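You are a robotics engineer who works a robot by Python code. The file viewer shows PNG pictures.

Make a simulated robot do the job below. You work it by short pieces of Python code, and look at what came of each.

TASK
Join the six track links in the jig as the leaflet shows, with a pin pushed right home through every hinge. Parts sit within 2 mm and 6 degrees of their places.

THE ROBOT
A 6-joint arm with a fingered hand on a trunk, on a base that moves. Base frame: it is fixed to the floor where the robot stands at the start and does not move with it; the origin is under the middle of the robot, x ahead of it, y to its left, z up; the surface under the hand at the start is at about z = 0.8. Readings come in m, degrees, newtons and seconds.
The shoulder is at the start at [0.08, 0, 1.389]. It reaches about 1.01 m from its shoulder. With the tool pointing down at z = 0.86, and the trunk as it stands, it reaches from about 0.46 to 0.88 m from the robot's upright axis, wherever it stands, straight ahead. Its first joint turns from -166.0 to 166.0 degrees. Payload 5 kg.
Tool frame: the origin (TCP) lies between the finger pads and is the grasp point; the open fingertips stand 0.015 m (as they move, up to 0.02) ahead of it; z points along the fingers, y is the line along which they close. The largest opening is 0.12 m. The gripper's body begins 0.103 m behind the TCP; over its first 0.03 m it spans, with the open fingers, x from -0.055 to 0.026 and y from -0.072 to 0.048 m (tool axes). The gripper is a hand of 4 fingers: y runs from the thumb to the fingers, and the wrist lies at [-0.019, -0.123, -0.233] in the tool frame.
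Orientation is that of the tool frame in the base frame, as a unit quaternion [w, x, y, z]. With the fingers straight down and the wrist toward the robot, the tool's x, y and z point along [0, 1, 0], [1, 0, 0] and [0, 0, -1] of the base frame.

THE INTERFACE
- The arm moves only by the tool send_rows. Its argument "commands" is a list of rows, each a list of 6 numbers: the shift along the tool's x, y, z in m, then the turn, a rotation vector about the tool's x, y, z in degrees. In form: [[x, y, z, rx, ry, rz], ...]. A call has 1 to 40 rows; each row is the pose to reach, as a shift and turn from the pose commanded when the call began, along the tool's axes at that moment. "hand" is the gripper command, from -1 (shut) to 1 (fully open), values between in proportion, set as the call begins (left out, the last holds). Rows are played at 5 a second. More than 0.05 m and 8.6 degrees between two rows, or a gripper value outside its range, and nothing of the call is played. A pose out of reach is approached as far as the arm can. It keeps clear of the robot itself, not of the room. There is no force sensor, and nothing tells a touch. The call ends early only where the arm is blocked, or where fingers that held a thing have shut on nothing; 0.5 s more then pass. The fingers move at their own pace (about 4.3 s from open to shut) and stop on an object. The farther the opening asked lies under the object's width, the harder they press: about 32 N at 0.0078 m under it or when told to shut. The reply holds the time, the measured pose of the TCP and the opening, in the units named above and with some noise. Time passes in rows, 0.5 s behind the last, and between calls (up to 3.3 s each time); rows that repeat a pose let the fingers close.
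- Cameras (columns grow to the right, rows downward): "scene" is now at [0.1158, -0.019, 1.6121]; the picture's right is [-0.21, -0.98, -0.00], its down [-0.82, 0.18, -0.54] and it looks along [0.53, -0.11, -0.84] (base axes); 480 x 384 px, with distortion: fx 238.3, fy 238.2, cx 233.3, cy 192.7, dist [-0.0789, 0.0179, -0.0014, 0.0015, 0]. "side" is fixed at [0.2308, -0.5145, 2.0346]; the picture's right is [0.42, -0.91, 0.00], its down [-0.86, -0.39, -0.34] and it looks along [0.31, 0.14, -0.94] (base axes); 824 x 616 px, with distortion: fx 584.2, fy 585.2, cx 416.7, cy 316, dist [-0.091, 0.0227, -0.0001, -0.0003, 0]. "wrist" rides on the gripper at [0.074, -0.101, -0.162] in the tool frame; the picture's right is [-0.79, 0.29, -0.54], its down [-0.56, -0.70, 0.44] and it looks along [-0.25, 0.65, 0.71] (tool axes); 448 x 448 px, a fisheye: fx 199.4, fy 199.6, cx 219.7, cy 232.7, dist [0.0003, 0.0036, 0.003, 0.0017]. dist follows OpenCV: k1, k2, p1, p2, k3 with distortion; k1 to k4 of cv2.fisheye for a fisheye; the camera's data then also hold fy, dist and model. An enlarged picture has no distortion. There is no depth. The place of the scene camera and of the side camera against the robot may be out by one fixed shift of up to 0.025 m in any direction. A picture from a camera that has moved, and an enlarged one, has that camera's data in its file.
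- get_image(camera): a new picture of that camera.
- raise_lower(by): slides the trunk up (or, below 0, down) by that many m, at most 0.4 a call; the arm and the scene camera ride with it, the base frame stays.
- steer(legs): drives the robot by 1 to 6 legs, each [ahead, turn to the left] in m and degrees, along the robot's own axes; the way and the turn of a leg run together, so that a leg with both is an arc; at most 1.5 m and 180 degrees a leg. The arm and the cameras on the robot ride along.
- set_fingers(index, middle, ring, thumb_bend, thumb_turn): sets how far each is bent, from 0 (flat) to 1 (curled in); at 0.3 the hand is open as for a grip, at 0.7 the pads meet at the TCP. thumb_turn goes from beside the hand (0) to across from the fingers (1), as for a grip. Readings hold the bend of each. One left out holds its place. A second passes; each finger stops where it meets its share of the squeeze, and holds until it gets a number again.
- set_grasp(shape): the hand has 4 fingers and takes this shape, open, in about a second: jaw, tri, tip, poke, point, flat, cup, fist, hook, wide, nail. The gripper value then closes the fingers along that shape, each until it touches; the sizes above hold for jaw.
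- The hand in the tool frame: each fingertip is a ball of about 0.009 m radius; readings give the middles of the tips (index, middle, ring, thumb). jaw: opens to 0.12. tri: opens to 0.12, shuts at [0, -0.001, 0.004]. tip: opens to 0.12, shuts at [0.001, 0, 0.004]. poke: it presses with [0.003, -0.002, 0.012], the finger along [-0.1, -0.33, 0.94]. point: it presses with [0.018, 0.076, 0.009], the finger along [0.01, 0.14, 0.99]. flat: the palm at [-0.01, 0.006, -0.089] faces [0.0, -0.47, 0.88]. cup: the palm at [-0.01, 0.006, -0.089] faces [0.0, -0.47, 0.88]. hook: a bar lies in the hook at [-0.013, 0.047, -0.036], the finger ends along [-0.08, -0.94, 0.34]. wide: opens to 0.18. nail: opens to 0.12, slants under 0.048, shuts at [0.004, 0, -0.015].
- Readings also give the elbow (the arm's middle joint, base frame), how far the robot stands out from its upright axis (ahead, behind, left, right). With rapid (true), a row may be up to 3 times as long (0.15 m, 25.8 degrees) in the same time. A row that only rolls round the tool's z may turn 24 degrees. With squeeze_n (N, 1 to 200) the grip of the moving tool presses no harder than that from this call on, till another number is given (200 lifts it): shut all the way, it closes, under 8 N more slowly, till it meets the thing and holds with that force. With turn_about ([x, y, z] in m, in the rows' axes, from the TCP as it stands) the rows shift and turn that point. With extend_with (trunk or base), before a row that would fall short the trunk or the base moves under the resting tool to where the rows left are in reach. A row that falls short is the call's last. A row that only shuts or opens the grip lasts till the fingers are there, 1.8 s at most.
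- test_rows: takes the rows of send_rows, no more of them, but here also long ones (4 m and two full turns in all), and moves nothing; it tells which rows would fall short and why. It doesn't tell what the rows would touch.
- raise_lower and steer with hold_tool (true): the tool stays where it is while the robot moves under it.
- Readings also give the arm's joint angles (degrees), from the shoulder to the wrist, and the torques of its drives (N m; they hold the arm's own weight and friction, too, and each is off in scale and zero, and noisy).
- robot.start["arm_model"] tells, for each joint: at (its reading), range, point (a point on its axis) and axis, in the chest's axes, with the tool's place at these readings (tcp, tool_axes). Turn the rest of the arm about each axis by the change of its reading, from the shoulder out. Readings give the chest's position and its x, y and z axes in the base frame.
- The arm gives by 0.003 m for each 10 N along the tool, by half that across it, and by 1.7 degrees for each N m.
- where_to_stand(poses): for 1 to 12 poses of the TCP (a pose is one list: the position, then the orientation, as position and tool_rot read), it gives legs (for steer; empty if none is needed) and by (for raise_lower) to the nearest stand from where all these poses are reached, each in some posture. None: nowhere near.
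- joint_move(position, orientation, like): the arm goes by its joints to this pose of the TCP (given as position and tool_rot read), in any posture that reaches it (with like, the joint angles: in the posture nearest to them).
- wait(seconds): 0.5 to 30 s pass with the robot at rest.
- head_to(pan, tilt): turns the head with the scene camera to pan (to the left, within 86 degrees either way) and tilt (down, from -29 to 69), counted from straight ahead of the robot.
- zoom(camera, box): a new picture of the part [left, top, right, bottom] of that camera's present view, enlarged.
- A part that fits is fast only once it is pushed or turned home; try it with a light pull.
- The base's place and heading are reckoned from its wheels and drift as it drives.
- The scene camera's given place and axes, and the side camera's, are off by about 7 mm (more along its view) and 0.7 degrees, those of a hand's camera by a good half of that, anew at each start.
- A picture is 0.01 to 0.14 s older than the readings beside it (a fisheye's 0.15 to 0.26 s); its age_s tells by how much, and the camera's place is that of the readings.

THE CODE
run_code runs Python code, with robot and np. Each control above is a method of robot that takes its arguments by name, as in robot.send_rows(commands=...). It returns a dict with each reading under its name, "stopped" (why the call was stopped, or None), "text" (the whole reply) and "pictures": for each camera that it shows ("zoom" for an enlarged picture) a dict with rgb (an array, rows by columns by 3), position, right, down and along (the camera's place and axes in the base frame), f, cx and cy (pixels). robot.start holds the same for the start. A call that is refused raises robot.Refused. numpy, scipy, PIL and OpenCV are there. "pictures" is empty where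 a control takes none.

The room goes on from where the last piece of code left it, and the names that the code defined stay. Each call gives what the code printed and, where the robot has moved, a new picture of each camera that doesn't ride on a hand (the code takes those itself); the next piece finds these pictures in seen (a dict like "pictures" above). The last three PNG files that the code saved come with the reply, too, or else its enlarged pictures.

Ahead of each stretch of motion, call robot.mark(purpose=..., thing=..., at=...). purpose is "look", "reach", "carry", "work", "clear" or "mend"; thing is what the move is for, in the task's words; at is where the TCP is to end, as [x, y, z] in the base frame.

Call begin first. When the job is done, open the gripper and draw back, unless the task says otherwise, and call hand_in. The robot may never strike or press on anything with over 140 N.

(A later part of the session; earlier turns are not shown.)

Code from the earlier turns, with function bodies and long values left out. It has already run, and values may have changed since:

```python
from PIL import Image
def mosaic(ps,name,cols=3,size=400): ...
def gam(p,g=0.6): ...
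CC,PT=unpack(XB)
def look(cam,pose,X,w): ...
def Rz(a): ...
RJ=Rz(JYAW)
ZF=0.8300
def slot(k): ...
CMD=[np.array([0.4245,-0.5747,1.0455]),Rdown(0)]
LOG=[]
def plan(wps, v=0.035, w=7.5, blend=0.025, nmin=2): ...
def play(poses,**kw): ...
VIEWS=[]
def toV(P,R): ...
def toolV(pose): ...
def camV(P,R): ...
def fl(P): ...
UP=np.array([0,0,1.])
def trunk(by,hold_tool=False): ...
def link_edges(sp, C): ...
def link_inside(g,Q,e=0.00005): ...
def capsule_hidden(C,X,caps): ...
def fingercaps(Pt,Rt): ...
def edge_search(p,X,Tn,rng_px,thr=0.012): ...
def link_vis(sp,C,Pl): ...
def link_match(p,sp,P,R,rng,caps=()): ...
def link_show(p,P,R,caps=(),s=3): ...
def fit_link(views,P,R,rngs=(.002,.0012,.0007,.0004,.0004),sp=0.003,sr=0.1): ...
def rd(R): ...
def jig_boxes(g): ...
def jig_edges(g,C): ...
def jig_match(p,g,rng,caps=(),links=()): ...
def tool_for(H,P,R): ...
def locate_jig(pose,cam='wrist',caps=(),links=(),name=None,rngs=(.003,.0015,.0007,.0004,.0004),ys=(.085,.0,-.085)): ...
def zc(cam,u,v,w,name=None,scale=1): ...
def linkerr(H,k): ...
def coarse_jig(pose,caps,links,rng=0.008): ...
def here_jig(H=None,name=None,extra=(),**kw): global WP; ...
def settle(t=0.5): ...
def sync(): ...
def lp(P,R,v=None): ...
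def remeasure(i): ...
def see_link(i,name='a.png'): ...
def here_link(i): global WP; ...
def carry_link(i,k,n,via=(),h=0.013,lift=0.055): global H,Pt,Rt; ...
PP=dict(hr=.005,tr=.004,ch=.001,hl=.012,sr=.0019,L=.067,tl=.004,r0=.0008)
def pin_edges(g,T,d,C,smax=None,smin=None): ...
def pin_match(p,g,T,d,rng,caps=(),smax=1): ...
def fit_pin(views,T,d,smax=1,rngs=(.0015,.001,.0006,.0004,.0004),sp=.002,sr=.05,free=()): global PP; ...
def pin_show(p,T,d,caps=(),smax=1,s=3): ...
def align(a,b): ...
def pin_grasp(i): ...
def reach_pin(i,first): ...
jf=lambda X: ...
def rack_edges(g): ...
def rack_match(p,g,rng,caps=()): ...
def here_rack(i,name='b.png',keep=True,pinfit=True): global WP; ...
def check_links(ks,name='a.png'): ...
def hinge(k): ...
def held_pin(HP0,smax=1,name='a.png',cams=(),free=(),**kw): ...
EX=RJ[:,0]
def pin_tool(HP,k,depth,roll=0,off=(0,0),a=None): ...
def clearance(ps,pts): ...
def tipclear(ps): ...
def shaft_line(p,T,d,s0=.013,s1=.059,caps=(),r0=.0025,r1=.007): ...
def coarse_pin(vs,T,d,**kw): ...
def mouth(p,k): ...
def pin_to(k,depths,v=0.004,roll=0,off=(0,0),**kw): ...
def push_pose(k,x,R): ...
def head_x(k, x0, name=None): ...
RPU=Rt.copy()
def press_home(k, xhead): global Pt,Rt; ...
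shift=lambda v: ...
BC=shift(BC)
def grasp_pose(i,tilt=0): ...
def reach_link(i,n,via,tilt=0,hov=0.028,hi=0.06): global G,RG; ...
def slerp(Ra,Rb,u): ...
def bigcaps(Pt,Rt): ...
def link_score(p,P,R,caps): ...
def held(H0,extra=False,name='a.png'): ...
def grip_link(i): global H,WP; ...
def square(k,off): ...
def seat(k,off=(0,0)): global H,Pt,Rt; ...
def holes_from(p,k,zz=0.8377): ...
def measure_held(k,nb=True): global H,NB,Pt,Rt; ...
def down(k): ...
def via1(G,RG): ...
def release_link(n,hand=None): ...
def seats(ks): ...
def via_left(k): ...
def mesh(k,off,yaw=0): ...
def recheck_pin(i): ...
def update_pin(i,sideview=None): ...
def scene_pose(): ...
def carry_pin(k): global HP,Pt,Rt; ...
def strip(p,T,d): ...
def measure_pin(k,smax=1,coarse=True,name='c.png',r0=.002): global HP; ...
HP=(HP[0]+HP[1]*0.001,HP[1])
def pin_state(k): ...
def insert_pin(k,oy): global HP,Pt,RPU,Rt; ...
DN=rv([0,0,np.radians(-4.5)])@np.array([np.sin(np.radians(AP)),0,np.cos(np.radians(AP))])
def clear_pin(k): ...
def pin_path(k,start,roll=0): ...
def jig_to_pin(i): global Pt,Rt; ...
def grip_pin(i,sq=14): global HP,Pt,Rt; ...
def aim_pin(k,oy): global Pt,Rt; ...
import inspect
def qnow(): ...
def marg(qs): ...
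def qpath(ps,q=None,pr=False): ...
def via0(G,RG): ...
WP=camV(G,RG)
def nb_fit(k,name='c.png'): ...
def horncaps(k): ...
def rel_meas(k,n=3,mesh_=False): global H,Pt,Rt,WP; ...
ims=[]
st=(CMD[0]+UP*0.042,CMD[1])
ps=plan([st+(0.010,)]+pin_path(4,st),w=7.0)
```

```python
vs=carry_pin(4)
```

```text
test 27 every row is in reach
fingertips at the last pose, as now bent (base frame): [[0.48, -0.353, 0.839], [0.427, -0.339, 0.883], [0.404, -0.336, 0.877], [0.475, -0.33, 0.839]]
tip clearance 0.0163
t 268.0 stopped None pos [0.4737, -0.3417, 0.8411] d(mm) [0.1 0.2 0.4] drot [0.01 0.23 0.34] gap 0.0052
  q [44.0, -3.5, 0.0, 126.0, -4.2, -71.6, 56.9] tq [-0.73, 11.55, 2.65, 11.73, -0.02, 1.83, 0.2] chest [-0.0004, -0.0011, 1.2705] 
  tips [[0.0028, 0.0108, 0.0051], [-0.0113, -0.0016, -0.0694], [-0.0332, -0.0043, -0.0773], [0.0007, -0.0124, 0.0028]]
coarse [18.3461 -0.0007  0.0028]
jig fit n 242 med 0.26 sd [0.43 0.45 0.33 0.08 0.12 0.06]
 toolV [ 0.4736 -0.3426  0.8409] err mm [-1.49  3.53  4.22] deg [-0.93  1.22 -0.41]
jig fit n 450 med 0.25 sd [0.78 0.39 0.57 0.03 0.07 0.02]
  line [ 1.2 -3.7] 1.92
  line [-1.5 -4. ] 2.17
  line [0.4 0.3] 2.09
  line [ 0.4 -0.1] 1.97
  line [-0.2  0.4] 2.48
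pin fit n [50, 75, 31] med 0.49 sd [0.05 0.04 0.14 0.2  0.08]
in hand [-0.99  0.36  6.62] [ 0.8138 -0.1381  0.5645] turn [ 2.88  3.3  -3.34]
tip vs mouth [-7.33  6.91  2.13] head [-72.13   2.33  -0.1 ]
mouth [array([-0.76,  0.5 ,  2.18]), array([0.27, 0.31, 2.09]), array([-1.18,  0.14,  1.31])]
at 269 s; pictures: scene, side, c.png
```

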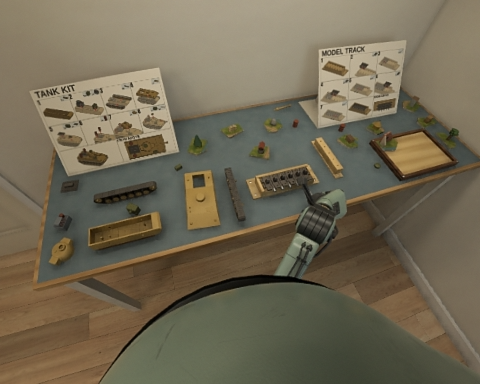

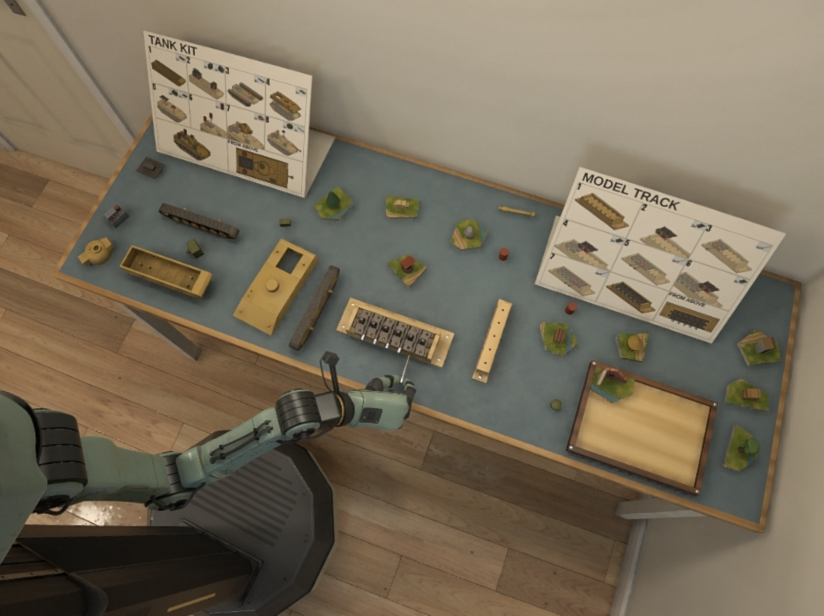

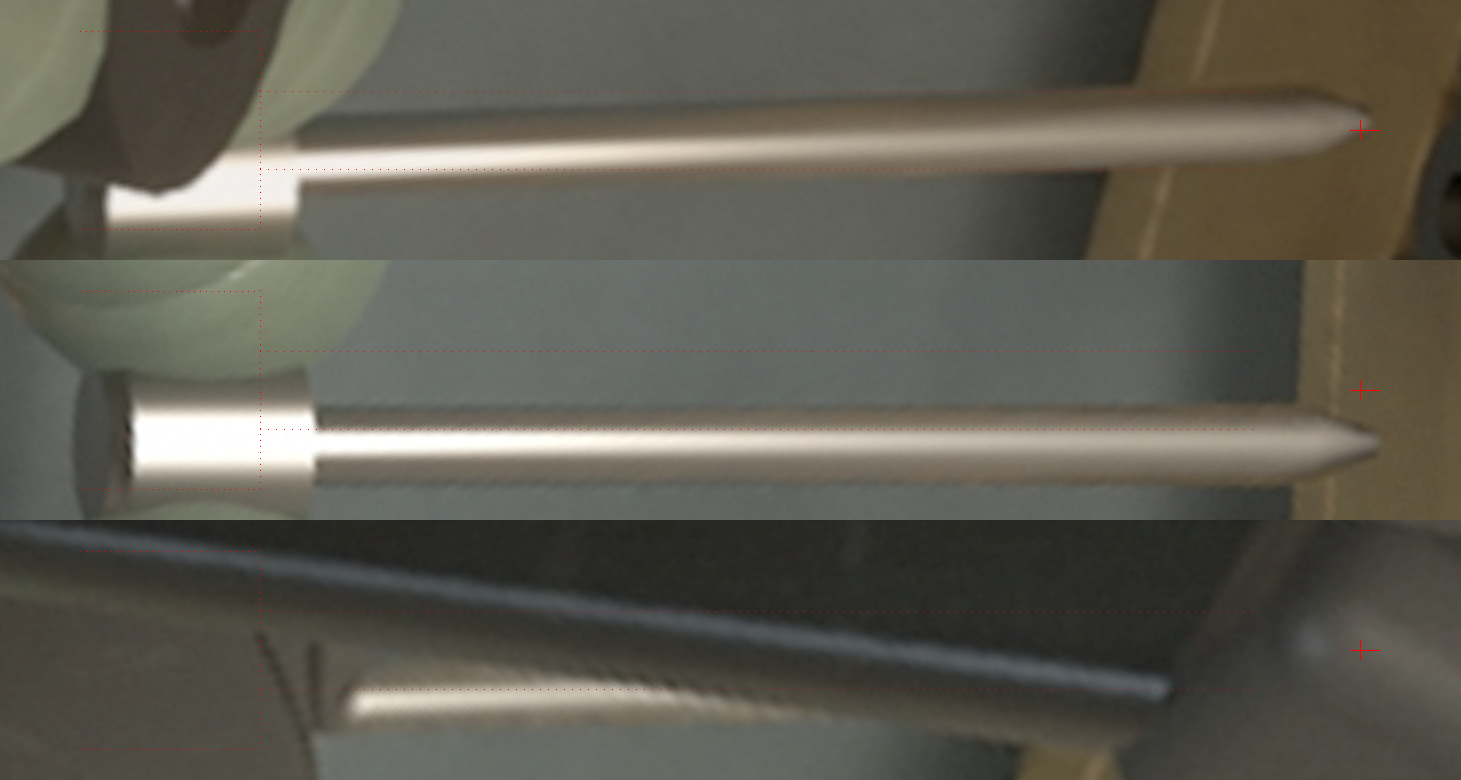

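```python
VIEWS.pop(); coarse_jig.__defaults__=(0.0,)
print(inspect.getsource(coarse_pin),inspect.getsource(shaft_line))
def measure_pin(k,smax=1,coarse=True,name='c.png',r0=.002):
    global HP
    Pt,Rt=toolV(WP); T,d=Pt+Rt@HP[0],Rt@HP[1]
    vs=[(look('wrist',WP,T+d*.04,92),fingercaps(Pt,Rt)),(look('side',CC['side'],T+d*.04,60),())]
    if coarse:
        T,d=coarse_pin(vs,T,d,s1=min(.059,smax),r0=r0); T,d=coarse_pin(vs,T,d,s1=min(.059,smax),r0=.0006,r1=.0008)
    T,d=fit_pin(vs,T,d,smax=smax,rngs=(.0005,.0004,.0003))
    Image.fromarray(np.vstack([strip(p,T,d) for p in [vs[0][0],vs[1][0],look('scene',CC['scene'],T+d*.04,36)]])).save(name)
    HPn=(Rt.T@(T-Pt),Rt.T@d); print('in hand',np.round((HPn[0]+HPn[1]*.005)*1000,2),HPn[1],'turn',rd(align(HP[1],HPn[1]))); HP=HPn
    print('tip vs mouth',np.round(RJ.T@(T+d*PP['L']-hinge(k))*1000,2),'head',np.round(RJ.T@(T-hinge(k))*1000,2))
    if smax==1: print('mouth',[mouth(p,k)[0] for p,c in vs])
    return vs
HP=(np.array([1.5,-0.8,3.1])*1e-3-DN*.005,DN)
Pt,Rt=here_jig(name='b.png'); measure_pin(4);
```

```text
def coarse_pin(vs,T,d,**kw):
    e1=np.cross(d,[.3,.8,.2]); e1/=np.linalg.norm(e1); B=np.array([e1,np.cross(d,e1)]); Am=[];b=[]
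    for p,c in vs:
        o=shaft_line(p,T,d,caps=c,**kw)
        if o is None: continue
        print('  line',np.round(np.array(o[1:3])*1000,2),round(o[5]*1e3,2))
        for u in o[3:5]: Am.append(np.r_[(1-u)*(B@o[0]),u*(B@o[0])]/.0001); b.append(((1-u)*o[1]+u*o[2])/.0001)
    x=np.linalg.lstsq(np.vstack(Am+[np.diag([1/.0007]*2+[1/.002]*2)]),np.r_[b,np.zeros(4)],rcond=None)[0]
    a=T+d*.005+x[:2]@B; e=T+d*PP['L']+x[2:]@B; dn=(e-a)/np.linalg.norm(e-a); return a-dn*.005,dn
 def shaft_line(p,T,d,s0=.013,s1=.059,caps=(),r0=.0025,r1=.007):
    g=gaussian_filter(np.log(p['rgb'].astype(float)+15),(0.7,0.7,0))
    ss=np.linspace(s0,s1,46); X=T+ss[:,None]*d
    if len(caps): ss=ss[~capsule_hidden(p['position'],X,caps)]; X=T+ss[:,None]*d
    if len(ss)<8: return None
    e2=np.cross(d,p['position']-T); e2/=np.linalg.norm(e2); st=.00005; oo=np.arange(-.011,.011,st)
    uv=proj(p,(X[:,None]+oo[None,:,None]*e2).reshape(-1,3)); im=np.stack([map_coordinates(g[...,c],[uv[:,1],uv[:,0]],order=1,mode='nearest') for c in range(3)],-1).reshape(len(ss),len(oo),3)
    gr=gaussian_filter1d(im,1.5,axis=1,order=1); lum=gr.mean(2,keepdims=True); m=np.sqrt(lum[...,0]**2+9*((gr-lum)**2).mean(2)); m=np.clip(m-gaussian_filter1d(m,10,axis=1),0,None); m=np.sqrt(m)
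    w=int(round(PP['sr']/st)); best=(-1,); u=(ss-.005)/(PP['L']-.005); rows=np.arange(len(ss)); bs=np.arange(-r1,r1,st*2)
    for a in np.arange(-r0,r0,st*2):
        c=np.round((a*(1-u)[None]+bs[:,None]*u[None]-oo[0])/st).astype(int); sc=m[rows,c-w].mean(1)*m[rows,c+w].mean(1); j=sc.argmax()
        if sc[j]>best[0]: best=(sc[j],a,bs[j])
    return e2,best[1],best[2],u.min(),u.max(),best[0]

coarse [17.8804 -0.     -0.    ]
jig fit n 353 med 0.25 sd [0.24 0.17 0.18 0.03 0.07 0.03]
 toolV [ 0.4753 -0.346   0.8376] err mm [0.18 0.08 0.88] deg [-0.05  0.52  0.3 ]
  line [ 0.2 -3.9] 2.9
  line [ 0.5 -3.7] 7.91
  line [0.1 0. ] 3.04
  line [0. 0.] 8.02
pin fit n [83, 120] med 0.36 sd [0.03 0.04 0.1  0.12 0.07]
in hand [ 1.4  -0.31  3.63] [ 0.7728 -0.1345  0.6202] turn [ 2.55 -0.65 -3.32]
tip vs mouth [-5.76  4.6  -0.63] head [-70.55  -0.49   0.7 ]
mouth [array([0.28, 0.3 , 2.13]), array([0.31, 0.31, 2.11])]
at 269 s; pictures: b.png, c.png
```

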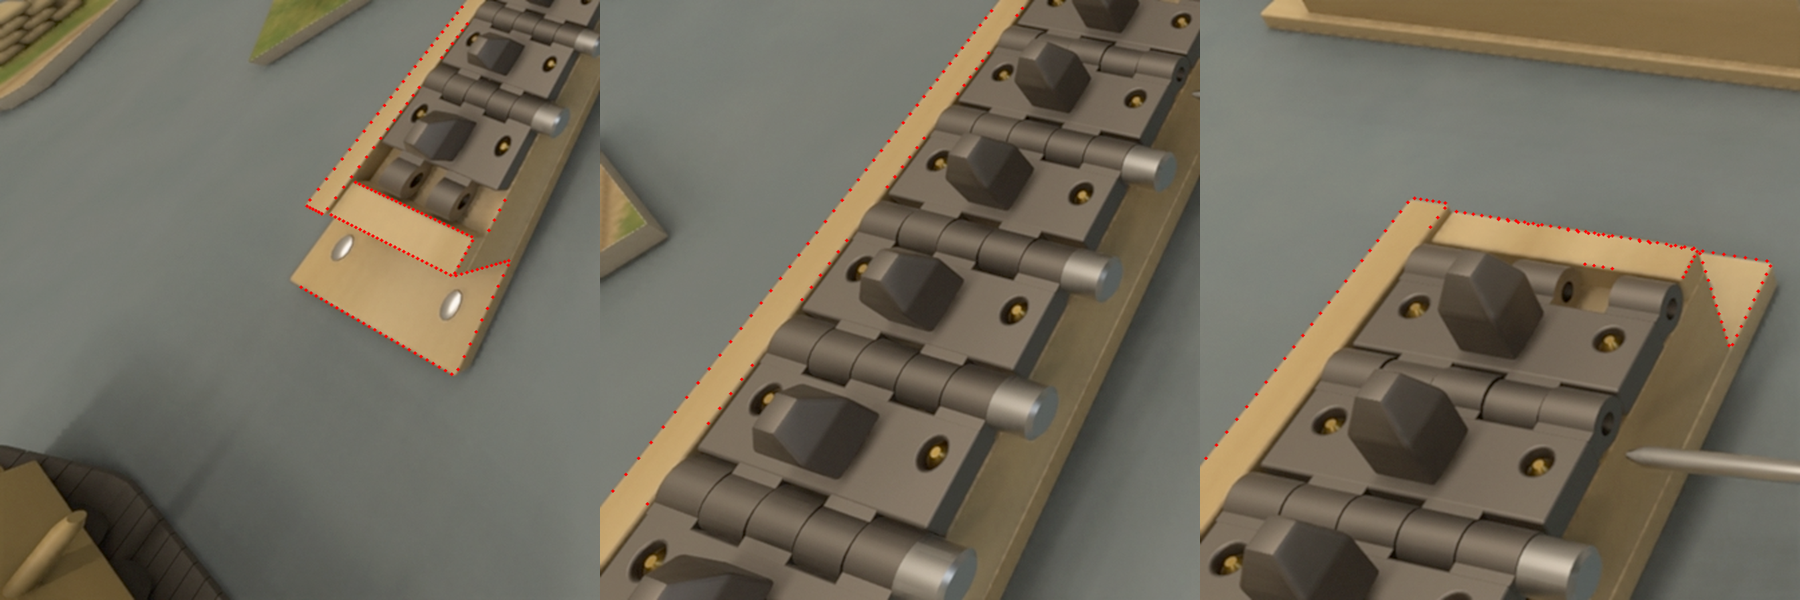

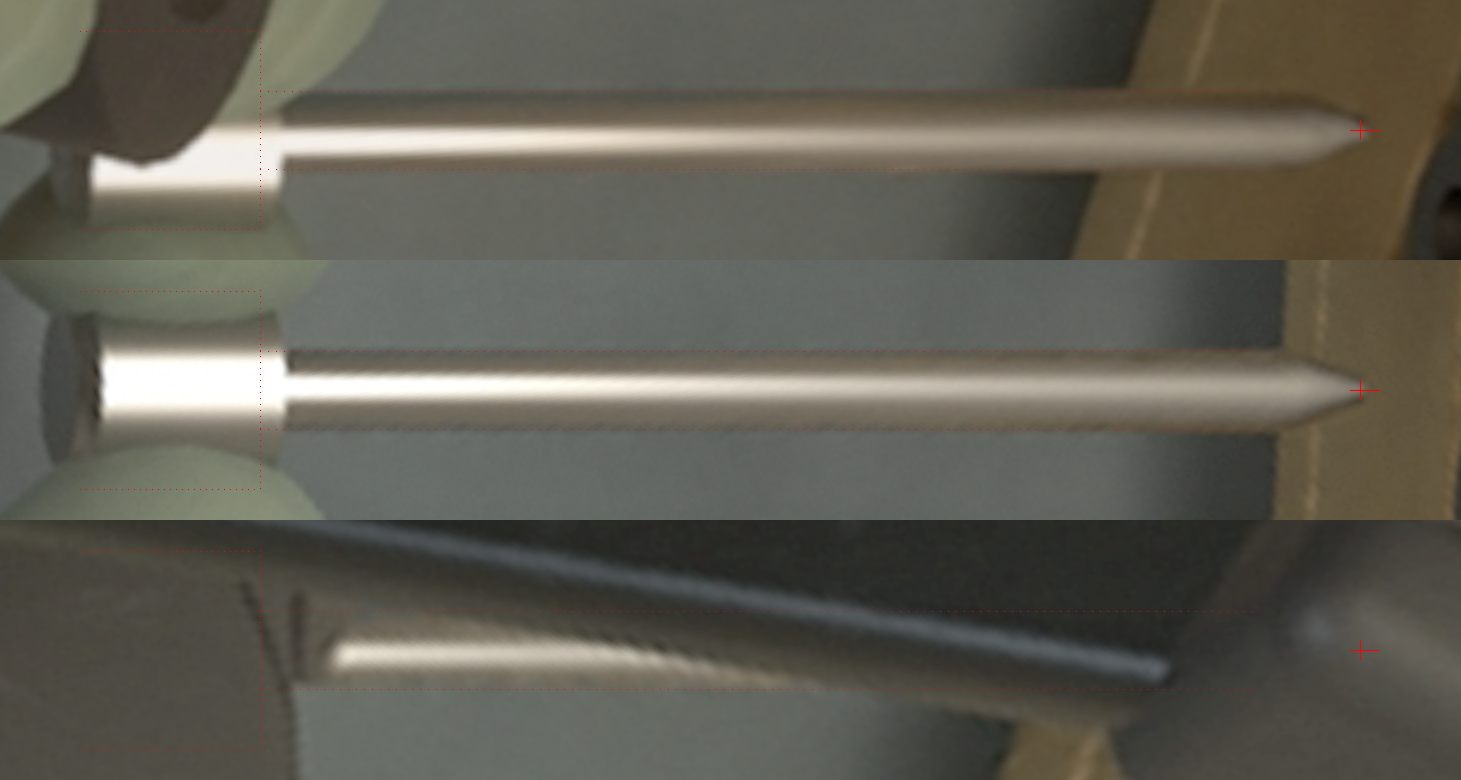

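```python
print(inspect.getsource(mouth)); seats([4,5])
aim_pin(4,-0.0001)
```

```text
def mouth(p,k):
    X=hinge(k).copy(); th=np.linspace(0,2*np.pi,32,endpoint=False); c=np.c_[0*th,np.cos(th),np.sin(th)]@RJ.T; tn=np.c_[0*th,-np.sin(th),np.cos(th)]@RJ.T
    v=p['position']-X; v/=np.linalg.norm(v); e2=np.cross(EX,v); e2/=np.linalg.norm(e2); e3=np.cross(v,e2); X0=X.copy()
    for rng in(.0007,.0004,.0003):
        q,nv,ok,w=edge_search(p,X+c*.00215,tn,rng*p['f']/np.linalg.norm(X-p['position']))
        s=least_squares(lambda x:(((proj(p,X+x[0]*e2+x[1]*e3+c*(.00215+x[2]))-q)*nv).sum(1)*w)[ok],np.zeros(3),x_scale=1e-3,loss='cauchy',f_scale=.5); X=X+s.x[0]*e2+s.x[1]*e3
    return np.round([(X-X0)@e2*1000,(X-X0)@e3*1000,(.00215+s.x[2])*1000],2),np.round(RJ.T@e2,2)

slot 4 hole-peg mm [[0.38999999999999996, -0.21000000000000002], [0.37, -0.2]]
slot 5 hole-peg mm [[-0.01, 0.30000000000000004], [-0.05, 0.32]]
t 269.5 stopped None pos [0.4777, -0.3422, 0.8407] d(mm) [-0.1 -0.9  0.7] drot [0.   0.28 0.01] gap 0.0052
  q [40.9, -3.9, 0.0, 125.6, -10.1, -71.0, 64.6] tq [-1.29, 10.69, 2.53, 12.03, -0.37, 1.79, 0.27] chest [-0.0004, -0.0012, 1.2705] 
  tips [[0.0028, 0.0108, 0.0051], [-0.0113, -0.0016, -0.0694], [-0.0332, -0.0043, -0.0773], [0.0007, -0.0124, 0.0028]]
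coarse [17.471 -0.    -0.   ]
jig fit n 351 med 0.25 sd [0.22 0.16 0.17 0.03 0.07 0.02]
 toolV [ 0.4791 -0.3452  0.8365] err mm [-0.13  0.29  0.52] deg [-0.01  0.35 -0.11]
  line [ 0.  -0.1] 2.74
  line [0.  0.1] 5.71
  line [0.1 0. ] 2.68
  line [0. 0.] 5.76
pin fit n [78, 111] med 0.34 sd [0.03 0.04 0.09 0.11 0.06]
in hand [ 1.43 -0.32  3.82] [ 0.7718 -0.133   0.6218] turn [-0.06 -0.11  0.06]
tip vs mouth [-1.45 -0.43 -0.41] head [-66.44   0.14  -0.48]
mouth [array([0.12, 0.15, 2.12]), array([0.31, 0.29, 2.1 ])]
at 270 s; pictures: scene, side, b.png
```

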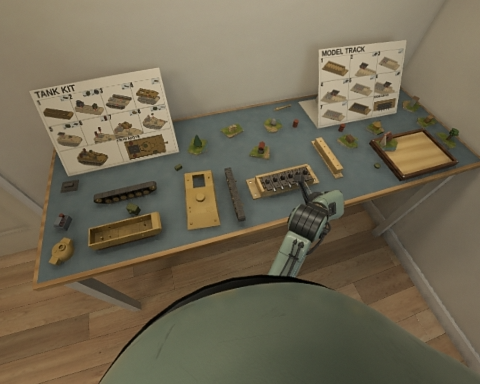

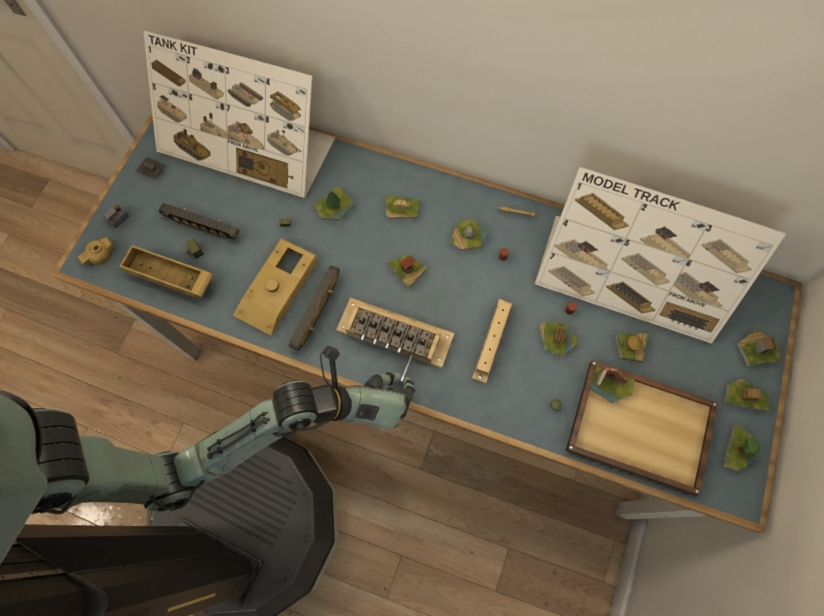

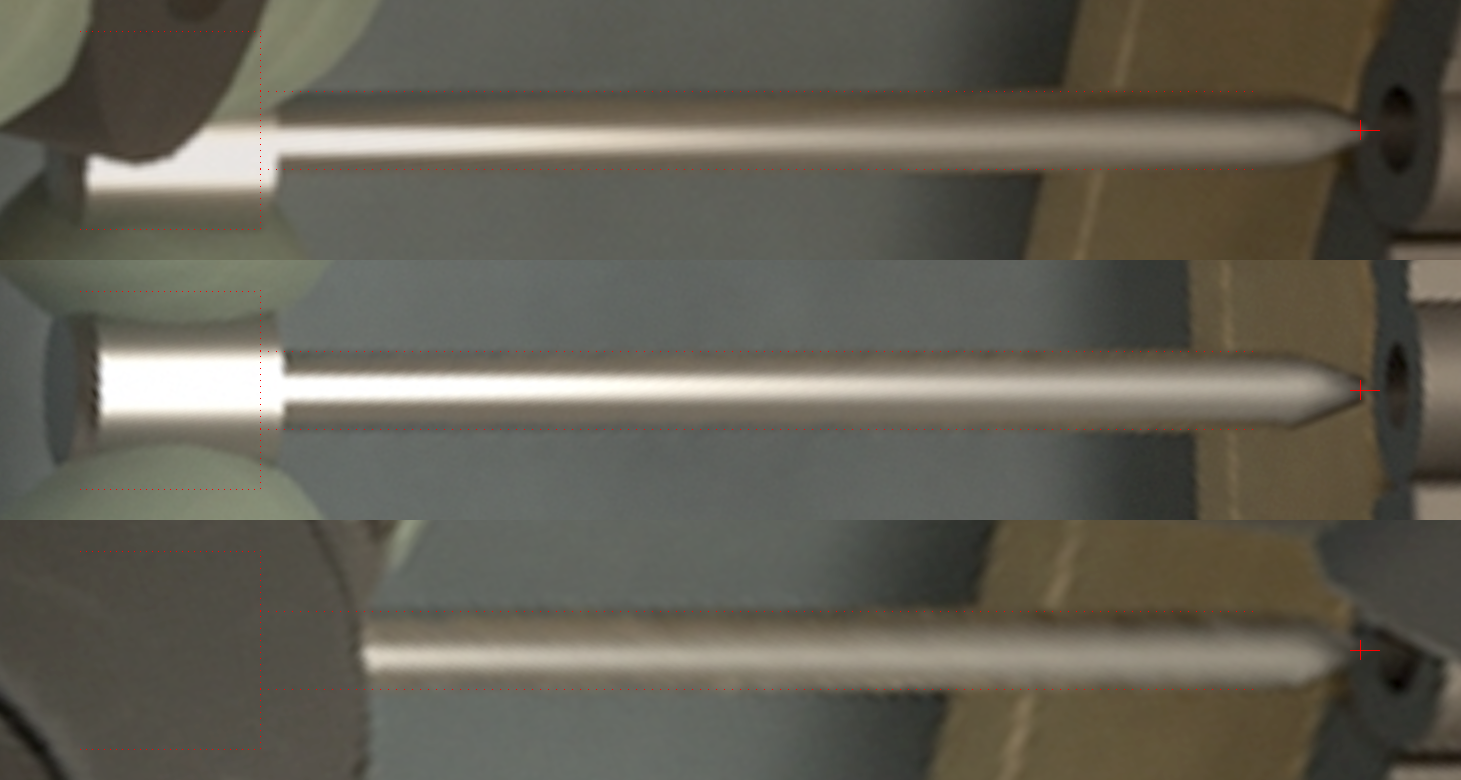

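```python
u=insert_pin(4,-0.0002)
```

```text
t 271.3 stopped None pos [0.4841, -0.3405, 0.84] d(mm) [-0.1  0.5 -0.4] drot [ 0.15  0.11 -0.08] gap 0.0052
  q [40.4, -3.1, 0.0, 124.8, -10.1, -71.1, 64.5] tq [-1.33, 11.54, 2.26, 11.58, -0.36, 1.91, 0.26] chest [-0.0004, -0.0011, 1.2705] 
  tips [[0.0028, 0.0108, 0.0051], [-0.0113, -0.0016, -0.0694], [-0.0332, -0.0043, -0.0773], [0.0007, -0.0124, 0.0028]]
coarse [16.9963 -0.     -0.    ]
jig fit n 369 med 0.26 sd [0.23 0.16 0.17 0.03 0.07 0.03]
 toolV [ 0.4865 -0.3455  0.8369] err mm [ 0.75 -0.18  0.51] deg [ 0.04  0.36 -0.07]
  line [ 0.1 -0.1] 3.04
  line [ 0.  -0.1] 4.96
  line [0.  0.1] 3.0
  line [0. 0.] 4.93
pin fit n [74, 100] med 0.4 sd [0.03 0.04 0.1  0.16 0.08]
in hand [ 1.43 -0.3   3.66] [ 0.7709 -0.1346  0.6226] turn [ 0.05 -0.07 -0.07]
tip vs mouth [ 5.74 -0.6  -0.07] head [-59.26  -0.74   0.02]
t 274.2 stopped None pos [0.5198, -0.3391, 0.8407] d(mm) [ 1.5 -1.5  0.4] drot [ 0.15  0.11 -0.08] gap 0.0052
  q [36.4, 0.3, 0.0, 121.1, -13.4, -71.5, 68.1] tq [-0.9, 12.98, 2.48, 11.1, -0.41, 1.79, 0.22] chest [-0.0004, -0.0011, 1.2705] 
  tips [[0.0028, 0.0108, 0.0051], [-0.0113, -0.0016, -0.0694], [-0.0332, -0.0043, -0.0773], [0.0007, -0.0124, 0.0028]]
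coarse [17.2056 -0.     -0.    ]
jig fit n 385 med 0.25 sd [0.27 0.15 0.14 0.03 0.08 0.02]
 toolV [ 0.5207 -0.3424  0.8367] err mm [ 0.86 -0.2   0.46] deg [ 0.04  0.27 -0.06]
hinge 4 head underside at -14.65 mm (pair -14.80)
at 275 s; pictures: scene, side, c.png, a.png
```

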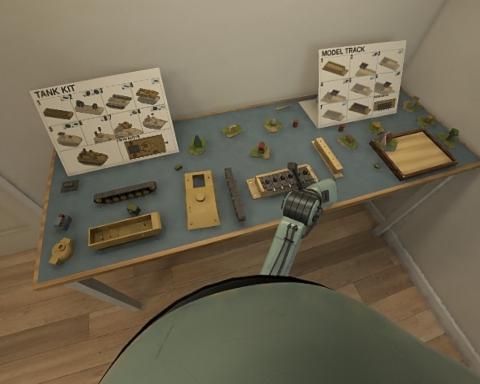

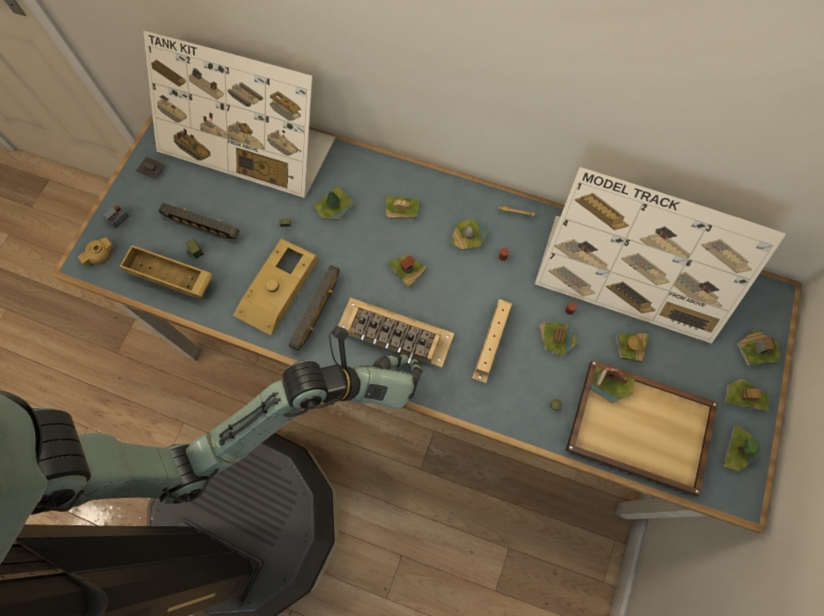

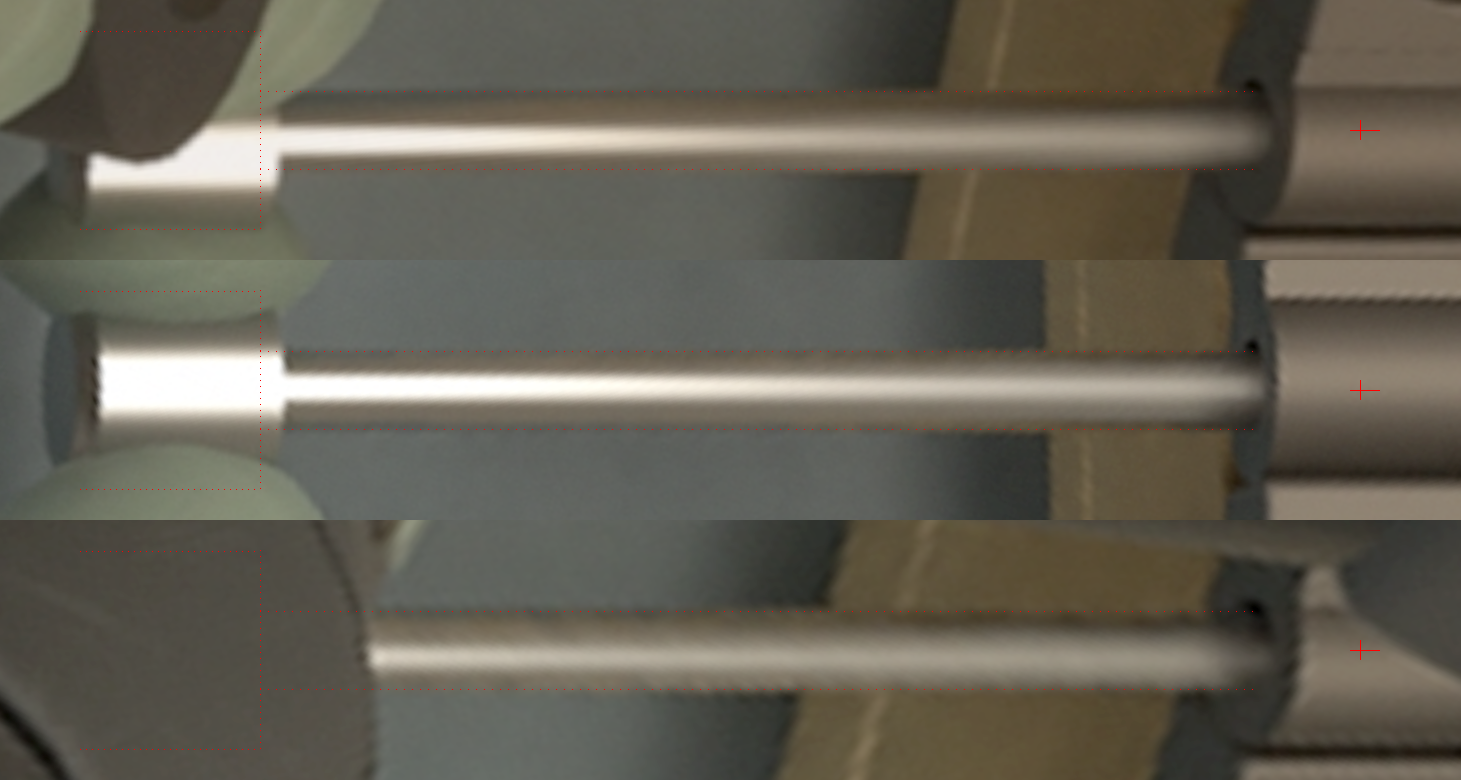

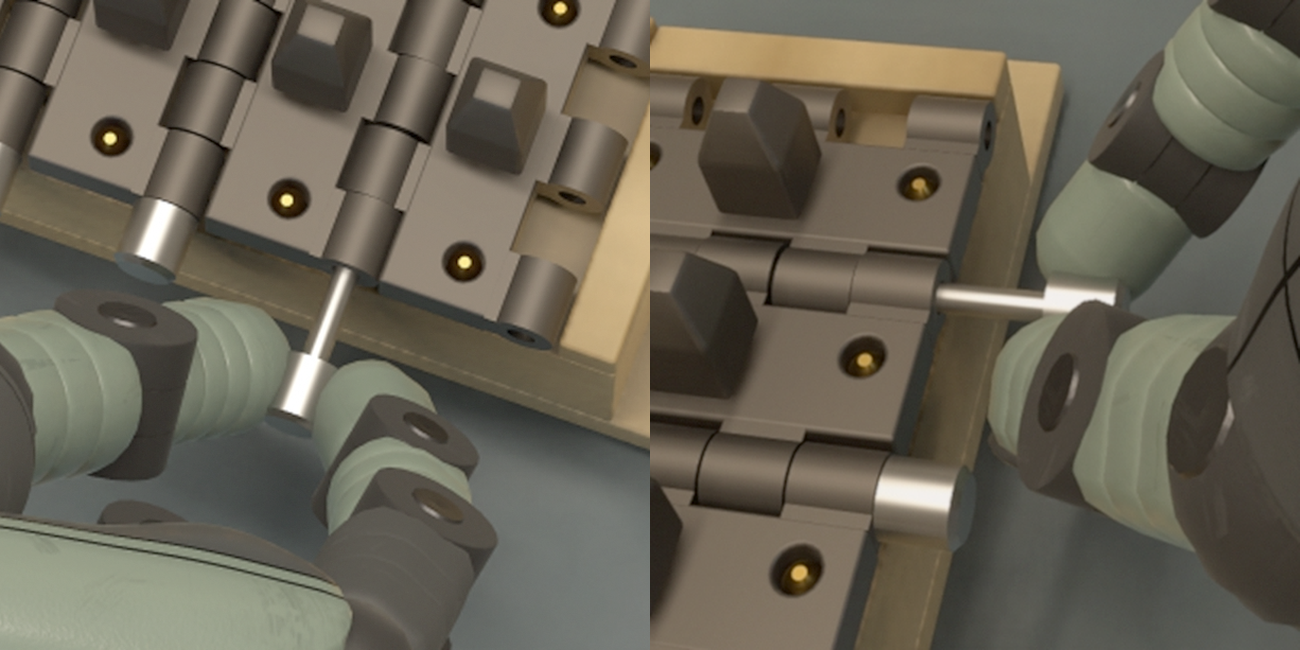

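```python
RPU=Rz(np.radians(2.0))@RPU
u=press_home(4,u)
```

```text
t 276.2 stopped None pos [0.5197, -0.3391, 0.8408] d(mm) [ 1.4 -1.5  0.5] drot [ 0.15  0.11 -0.08] gap 0.0149
  q [36.4, 0.3, 0.0, 121.2, -13.4, -71.5, 68.1] tq [-1.32, 13.06, 2.76, 11.57, -0.41, 1.82, 0.17] chest [-0.0004, -0.0011, 1.2705] 
  tips [[0.0017, 0.0166, 0.0048], [-0.0108, -0.0054, -0.0616], [-0.0335, -0.0077, -0.0675], [0.0001, -0.0173, 0.0031]]
t 277.4 stopped None pos [0.5015, -0.3411, 0.8409] d(mm) [ 0.5 -1.   0.7] drot [ 0.19  0.   -0.12] gap 0.0149
  q [39.6, -1.4, 0.0, 123.0, -9.1, -70.7, 63.5] tq [-0.96, 11.33, 2.55, 11.38, -0.2, 1.93, 0.16] chest [-0.0004, -0.0011, 1.2705] 
  tips [[0.0017, 0.0166, 0.0048], [-0.0109, -0.0039, -0.0559], [-0.0328, -0.0077, -0.0654], [0.0001, -0.0173, 0.0031]]
t 280.5 stopped None pos [0.5219, -0.3386, 0.8407] d(mm) [-2.7 -0.5  0.5] drot [-0.03  0.26 -0.2 ] gap 0.0
  q [37.2, 0.8, 0.0, 120.6, -11.2, -71.0, 65.6] tq [-3.26, 13.87, 2.5, 11.37, 0.99, 2.37, 0.38] chest [-0.0005, -0.0002, 1.2721] 
  tips [[0.0037, 0.0038, 0.005], [-0.011, -0.0035, -0.0611], [-0.0331, -0.0076, -0.0707], [-0.0014, -0.0095, 0.0042]]
hinge 4 head underside at 0.10 mm (pair 0.05)
at 280 s; pictures: scene, side, c.png
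```

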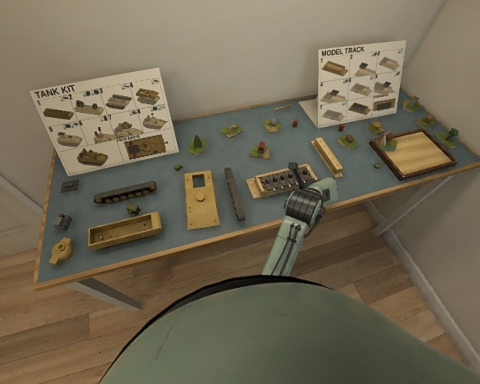

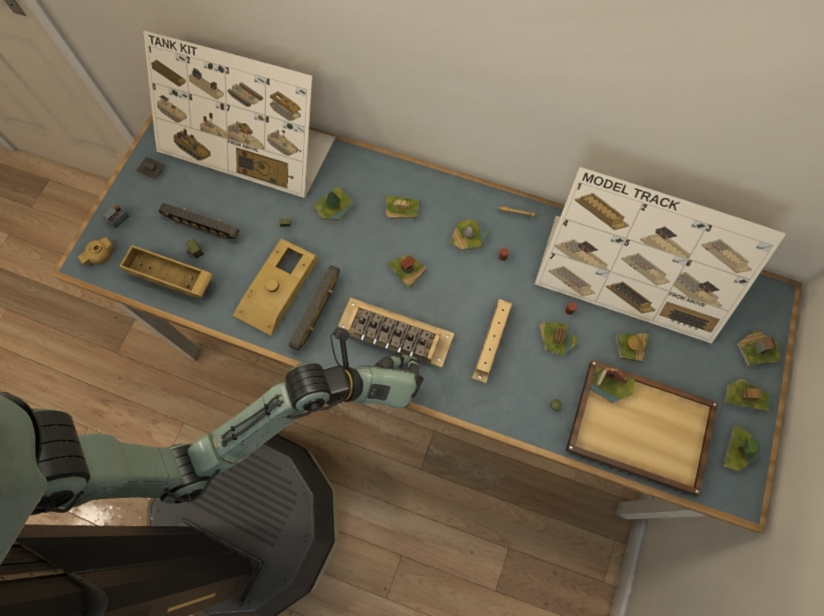

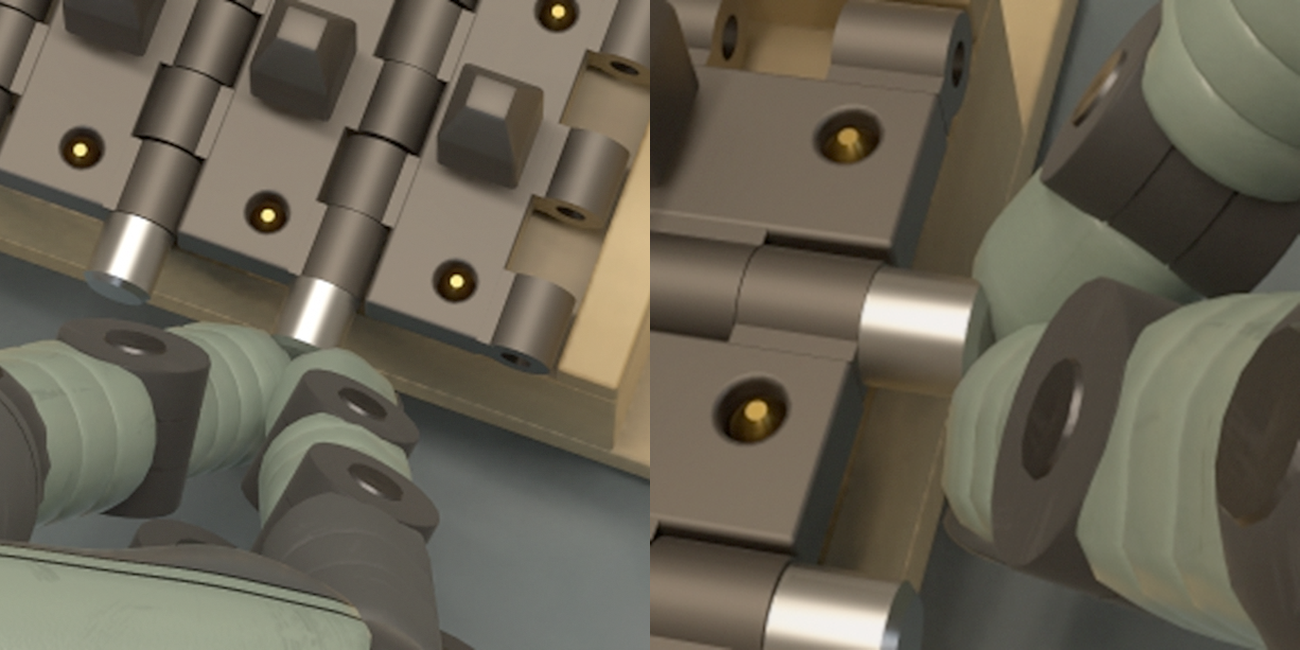

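```python
for c_,R_,r_ in LOG:
    if 56<r_['time_s']<85 or (r_['finger_gap']<0.002 and r_['time_s']>85):
        print(r_['time_s'],'cmd',np.round(jf(toV(c_,R_)[0])*1000,1),'d',np.round((np.array(r_['position'])-c_)*1000,1),r_['finger_gap'],r_['joint torques'])
seats([3,4,5])
for k in range(5): head_x(k,0)
print(BC,PP,hinge(4),ZF)
WPn=camV(*toV(*CMD))
mosaic([gam(look('wrist',WPn,hinge(k)-EX*.001,36),.7) for k in (1,2,3,4)],'a.png',2,650)
```

```text
56.9 cmd [-60.9  57.3 833.8] d [-0.2 -1.6 -0.1] 0.005 [-0.94, 7.68, 2.63, 11.77, -0.53, 1.62, 0.12]
59.3 cmd [-41.9  57.3 834.1] d [-0.9 -0.6  0.3] 0.005 [-0.84, 8.07, 2.78, 11.3, -0.5, 1.77, 0.12]
61.3 cmd [-41.9  57.3 834.1] d [-1.1 -0.6  0.2] 0.015 [-0.72, 8.76, 2.43, 11.37, -0.58, 1.77, 0.17]
62.7 cmd [-60.8  58.4 836.8] d [ 0.5 -0.2  1. ] 0.0151 [-1.45, 7.88, 2.61, 11.74, -0.67, 1.64, 0.27]
63.8 cmd [-60.8  58.4 836.8] d [ 0.6 -0.2  1. ] 0.0 [-1.19, 8.24, 2.42, 11.34, -0.54, 1.73, 0.19]
65.8 cmd [-46.3  58.3 836.8] d [-2.5 -0.8  0.9] 0.0 [-2.73, 11.06, 2.5, 11.3, 0.46, 2.6, 0.27]
69.4 cmd [-51.8  58.3 836.8] d [ 0.2 -0.8  0.8] 0.0 [-0.86, 8.48, 2.78, 11.36, -0.36, 1.89, 0.11]
70.7 cmd [-51.8  58.3 836.8] d [ 0.1 -0.9  0.7] 0.0181 [-1.05, 8.47, 2.67, 11.32, -0.57, 1.75, 0.2]
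72.1 cmd [-41.1  58.3 836.8] d [-0.1 -1.5  0.3] 0.016 [-1.19, 9.94, 2.62, 10.81, -0.39, 2.0, 0.21]
73.5 cmd [-41.1  58.3 836.8] d [-0.4 -1.7  0.1] 0.0047 [-1.89, 9.99, 2.42, 11.81, -0.22, 2.2, 0.25]
74.7 cmd [-46.8  58.3 836.8] d [0.4 1.2 1.6] 0.0047 [-1.27, 8.48, 2.71, 11.25, -0.61, 1.81, 0.19]
76.3 cmd [-54.8  58.3 836.8] d [ 0.1 -1.2 -0.6] 0.0047 [-0.93, 8.24, 2.46, 11.74, -0.6, 1.84, 0.17]
77.9 cmd [-54.8  58.3 836.8] d [ 0.3 -1.2 -0.5] 0.0121 [-1.56, 8.29, 2.65, 11.57, -0.62, 1.77, 0.15]
78.8 cmd [-66.2  57.4 836.5] d [-0.1  0.   0.1] 0.0121 [-1.28, 7.53, 2.53, 11.63, -0.67, 1.66, 0.28]
81.7 cmd [-45.2  57.4 836.5] d [-2.8 -1.2 -0.5] 0.0 [-4.02, 11.02, 2.78, 11.76, 1.13, 2.67, 0.37]
82.8 cmd [-61.2  57.5 836.5] d [0.6 0.9 1. ] 0.0 [-1.59, 8.13, 2.81, 11.21, -0.68, 1.67, 0.24]
151.1 cmd [-45.9  29.8 836.3] d [-2.7 -0.5  1.4] 0.0 [-2.3, 11.48, 2.67, 11.21, 0.08, 2.25, 0.32]
152.2 cmd [-61.9  29.9 836.4] d [ 1.2 -0.3  1.9] 0.0 [-1.04, 9.65, 2.31, 11.35, -0.72, 1.56, 0.24]
179.8 cmd [-45.6   1.4 836. ] d [-2.8 -1.7  0.9] 0.0 [-2.31, 13.18, 2.72, 11.38, 0.33, 2.67, 0.4]
180.9 cmd [-61.6   1.5 836. ] d [ 1.5 -0.8  0.8] 0.0 [-1.26, 10.51, 2.53, 11.12, -0.6, 1.65, 0.26]
252.4 cmd [-45.3 -26.9 836.3] d [-3.6 -0.7  0.7] 0.0 [-3.07, 14.39, 2.87, 11.31, 0.89, 2.77, 0.42]
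253.5 cmd [-61.3 -26.8 836.4] d [ 1.  -1.   1.1] 0.0 [-1.53, 11.79, 2.61, 11.14, -0.52, 1.64, 0.31]
280.5 cmd [-45.9 -54.5 836.2] d [-2.7 -0.5  0.5] 0.0 [-3.26, 13.87, 2.5, 11.37, 0.99, 2.37, 0.38]
slot 3 hole-peg mm [[0.36, -0.09], [0.36000000000000004, -0.13]]
slot 4 hole-peg mm [[0.4, 0.30000000000000004], [0.36, -0.020000000000000004]]
slot 5 hole-peg mm [[-0.01, 0.29000000000000004], [-0.06, 0.32]]
hinge 0 head underside at 0.35 mm (pair 0.30)
hinge 1 head underside at 0.35 mm (pair 0.30)
hinge 2 head underside at 0.35 mm (pair 0.35)
hinge 3 head underside at 0.00 mm (pair -0.05)
hinge 4 head underside at 0.10 mm (pair 0.05)
[ 0.0016 -0.0015  0.0035] {'hr': 0.0049590472352323, 'tr': 0.0040323832637590385, 'ch': 0.001, 'hl': 0.009999077952756168, 'sr': 0.0019570747836582325, 'L': 0.065, 'tl': 0.005170114908318585, 'r0': 0.00035884241623368023} [ 0.5439 -0.3403  0.8349] 0.83
at 280 s; pictures: a.png
```

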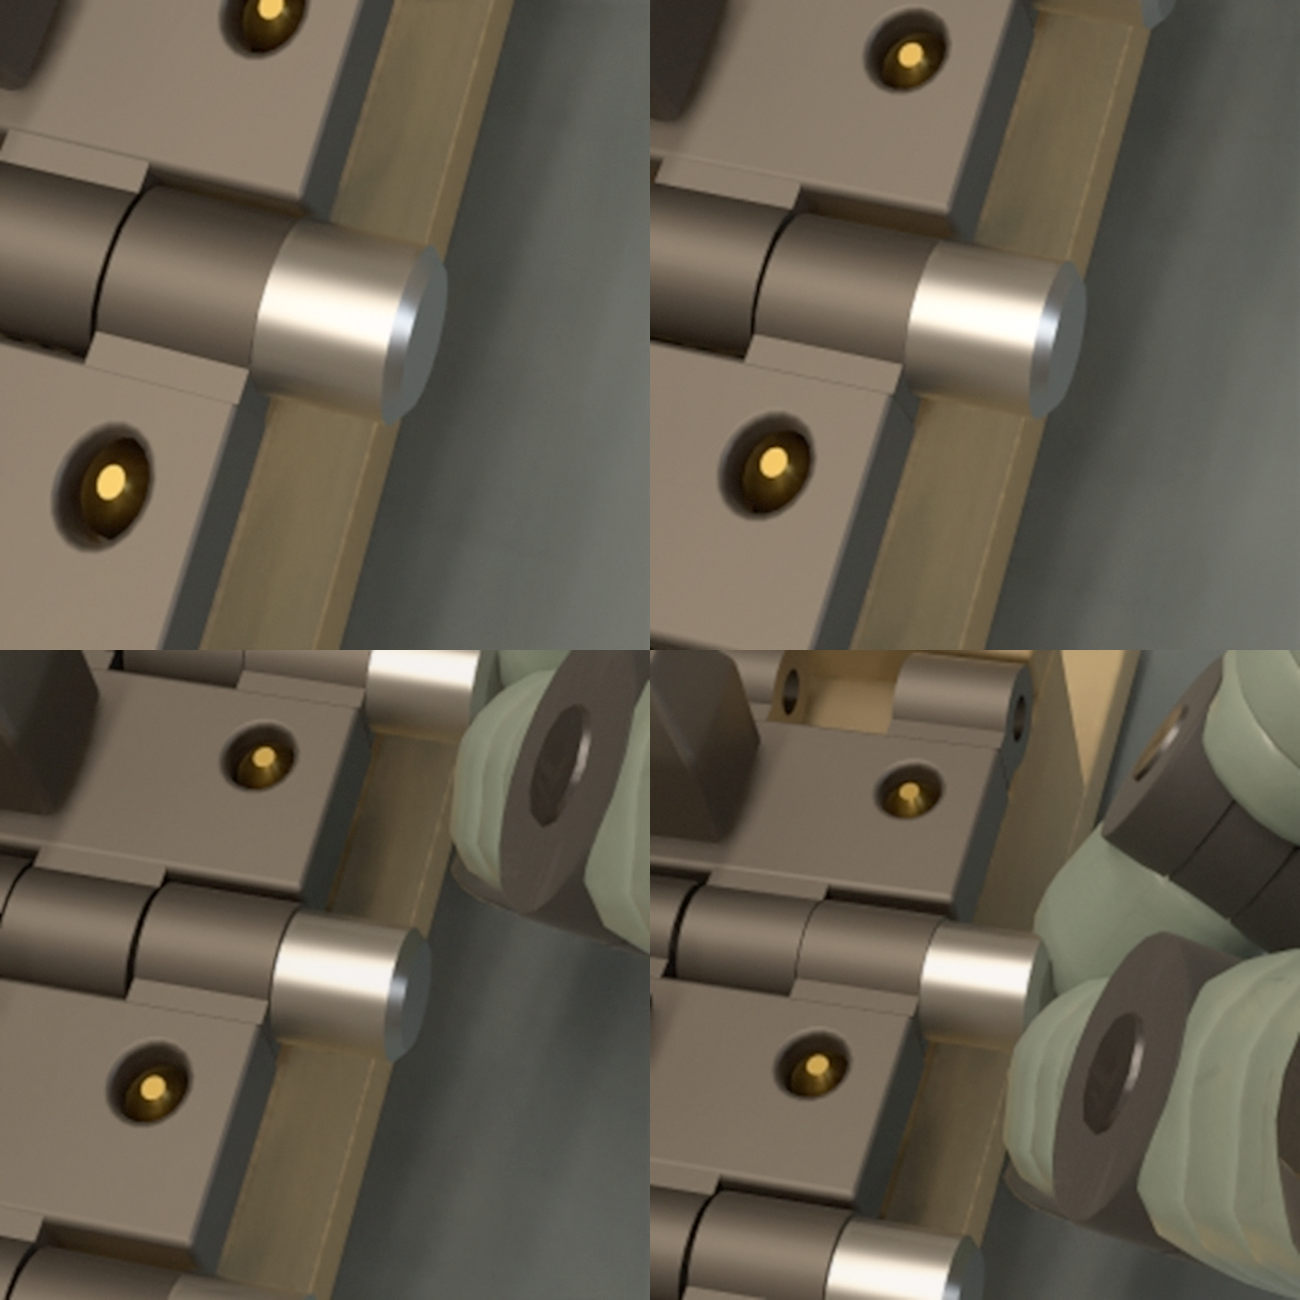

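```python
tgt=CMD[0]+EX*0.0012+UP*0.0012
robot.mark(purpose='work',thing='pin 5',at=fl(tgt))
play(plan([(tgt,CMD[1],0.001)]))
u,p2=head_x(4,0); seats([4,5])
mosaic([gam(p2,.7),gam(look('wrist',camV(*toV(*CMD)),hinge(4)-EX*.002,40),.7)],'c.png',2,650)
```

```text
t 281.4 stopped None pos [0.5221, -0.339, 0.841] d(mm) [-3.7 -1.  -0.4] drot [-0.03  0.36 -0.2 ] gap 0.0
  q [37.1, 0.9, 0.0, 120.7, -11.4, -71.3, 65.7] tq [-3.93, 15.18, 2.39, 12.06, 1.5, 2.7, 0.39] chest [-0.0005, -0.0004, 1.2721] 
  tips [[0.0037, 0.0038, 0.005], [-0.011, -0.0035, -0.0611], [-0.0326, -0.0077, -0.0701], [-0.0014, -0.0095, 0.0042]]
hinge 4 head underside at 0.65 mm (pair 0.50)
slot 4 hole-peg mm [[0.43999999999999995, 0.45], [0.43000000000000005, 0.44]]
slot 5 hole-peg mm [[-0.05, 0.42000000000000004], [-0.06, 0.39]]
at 281 s; pictures: scene, side, c.png
```

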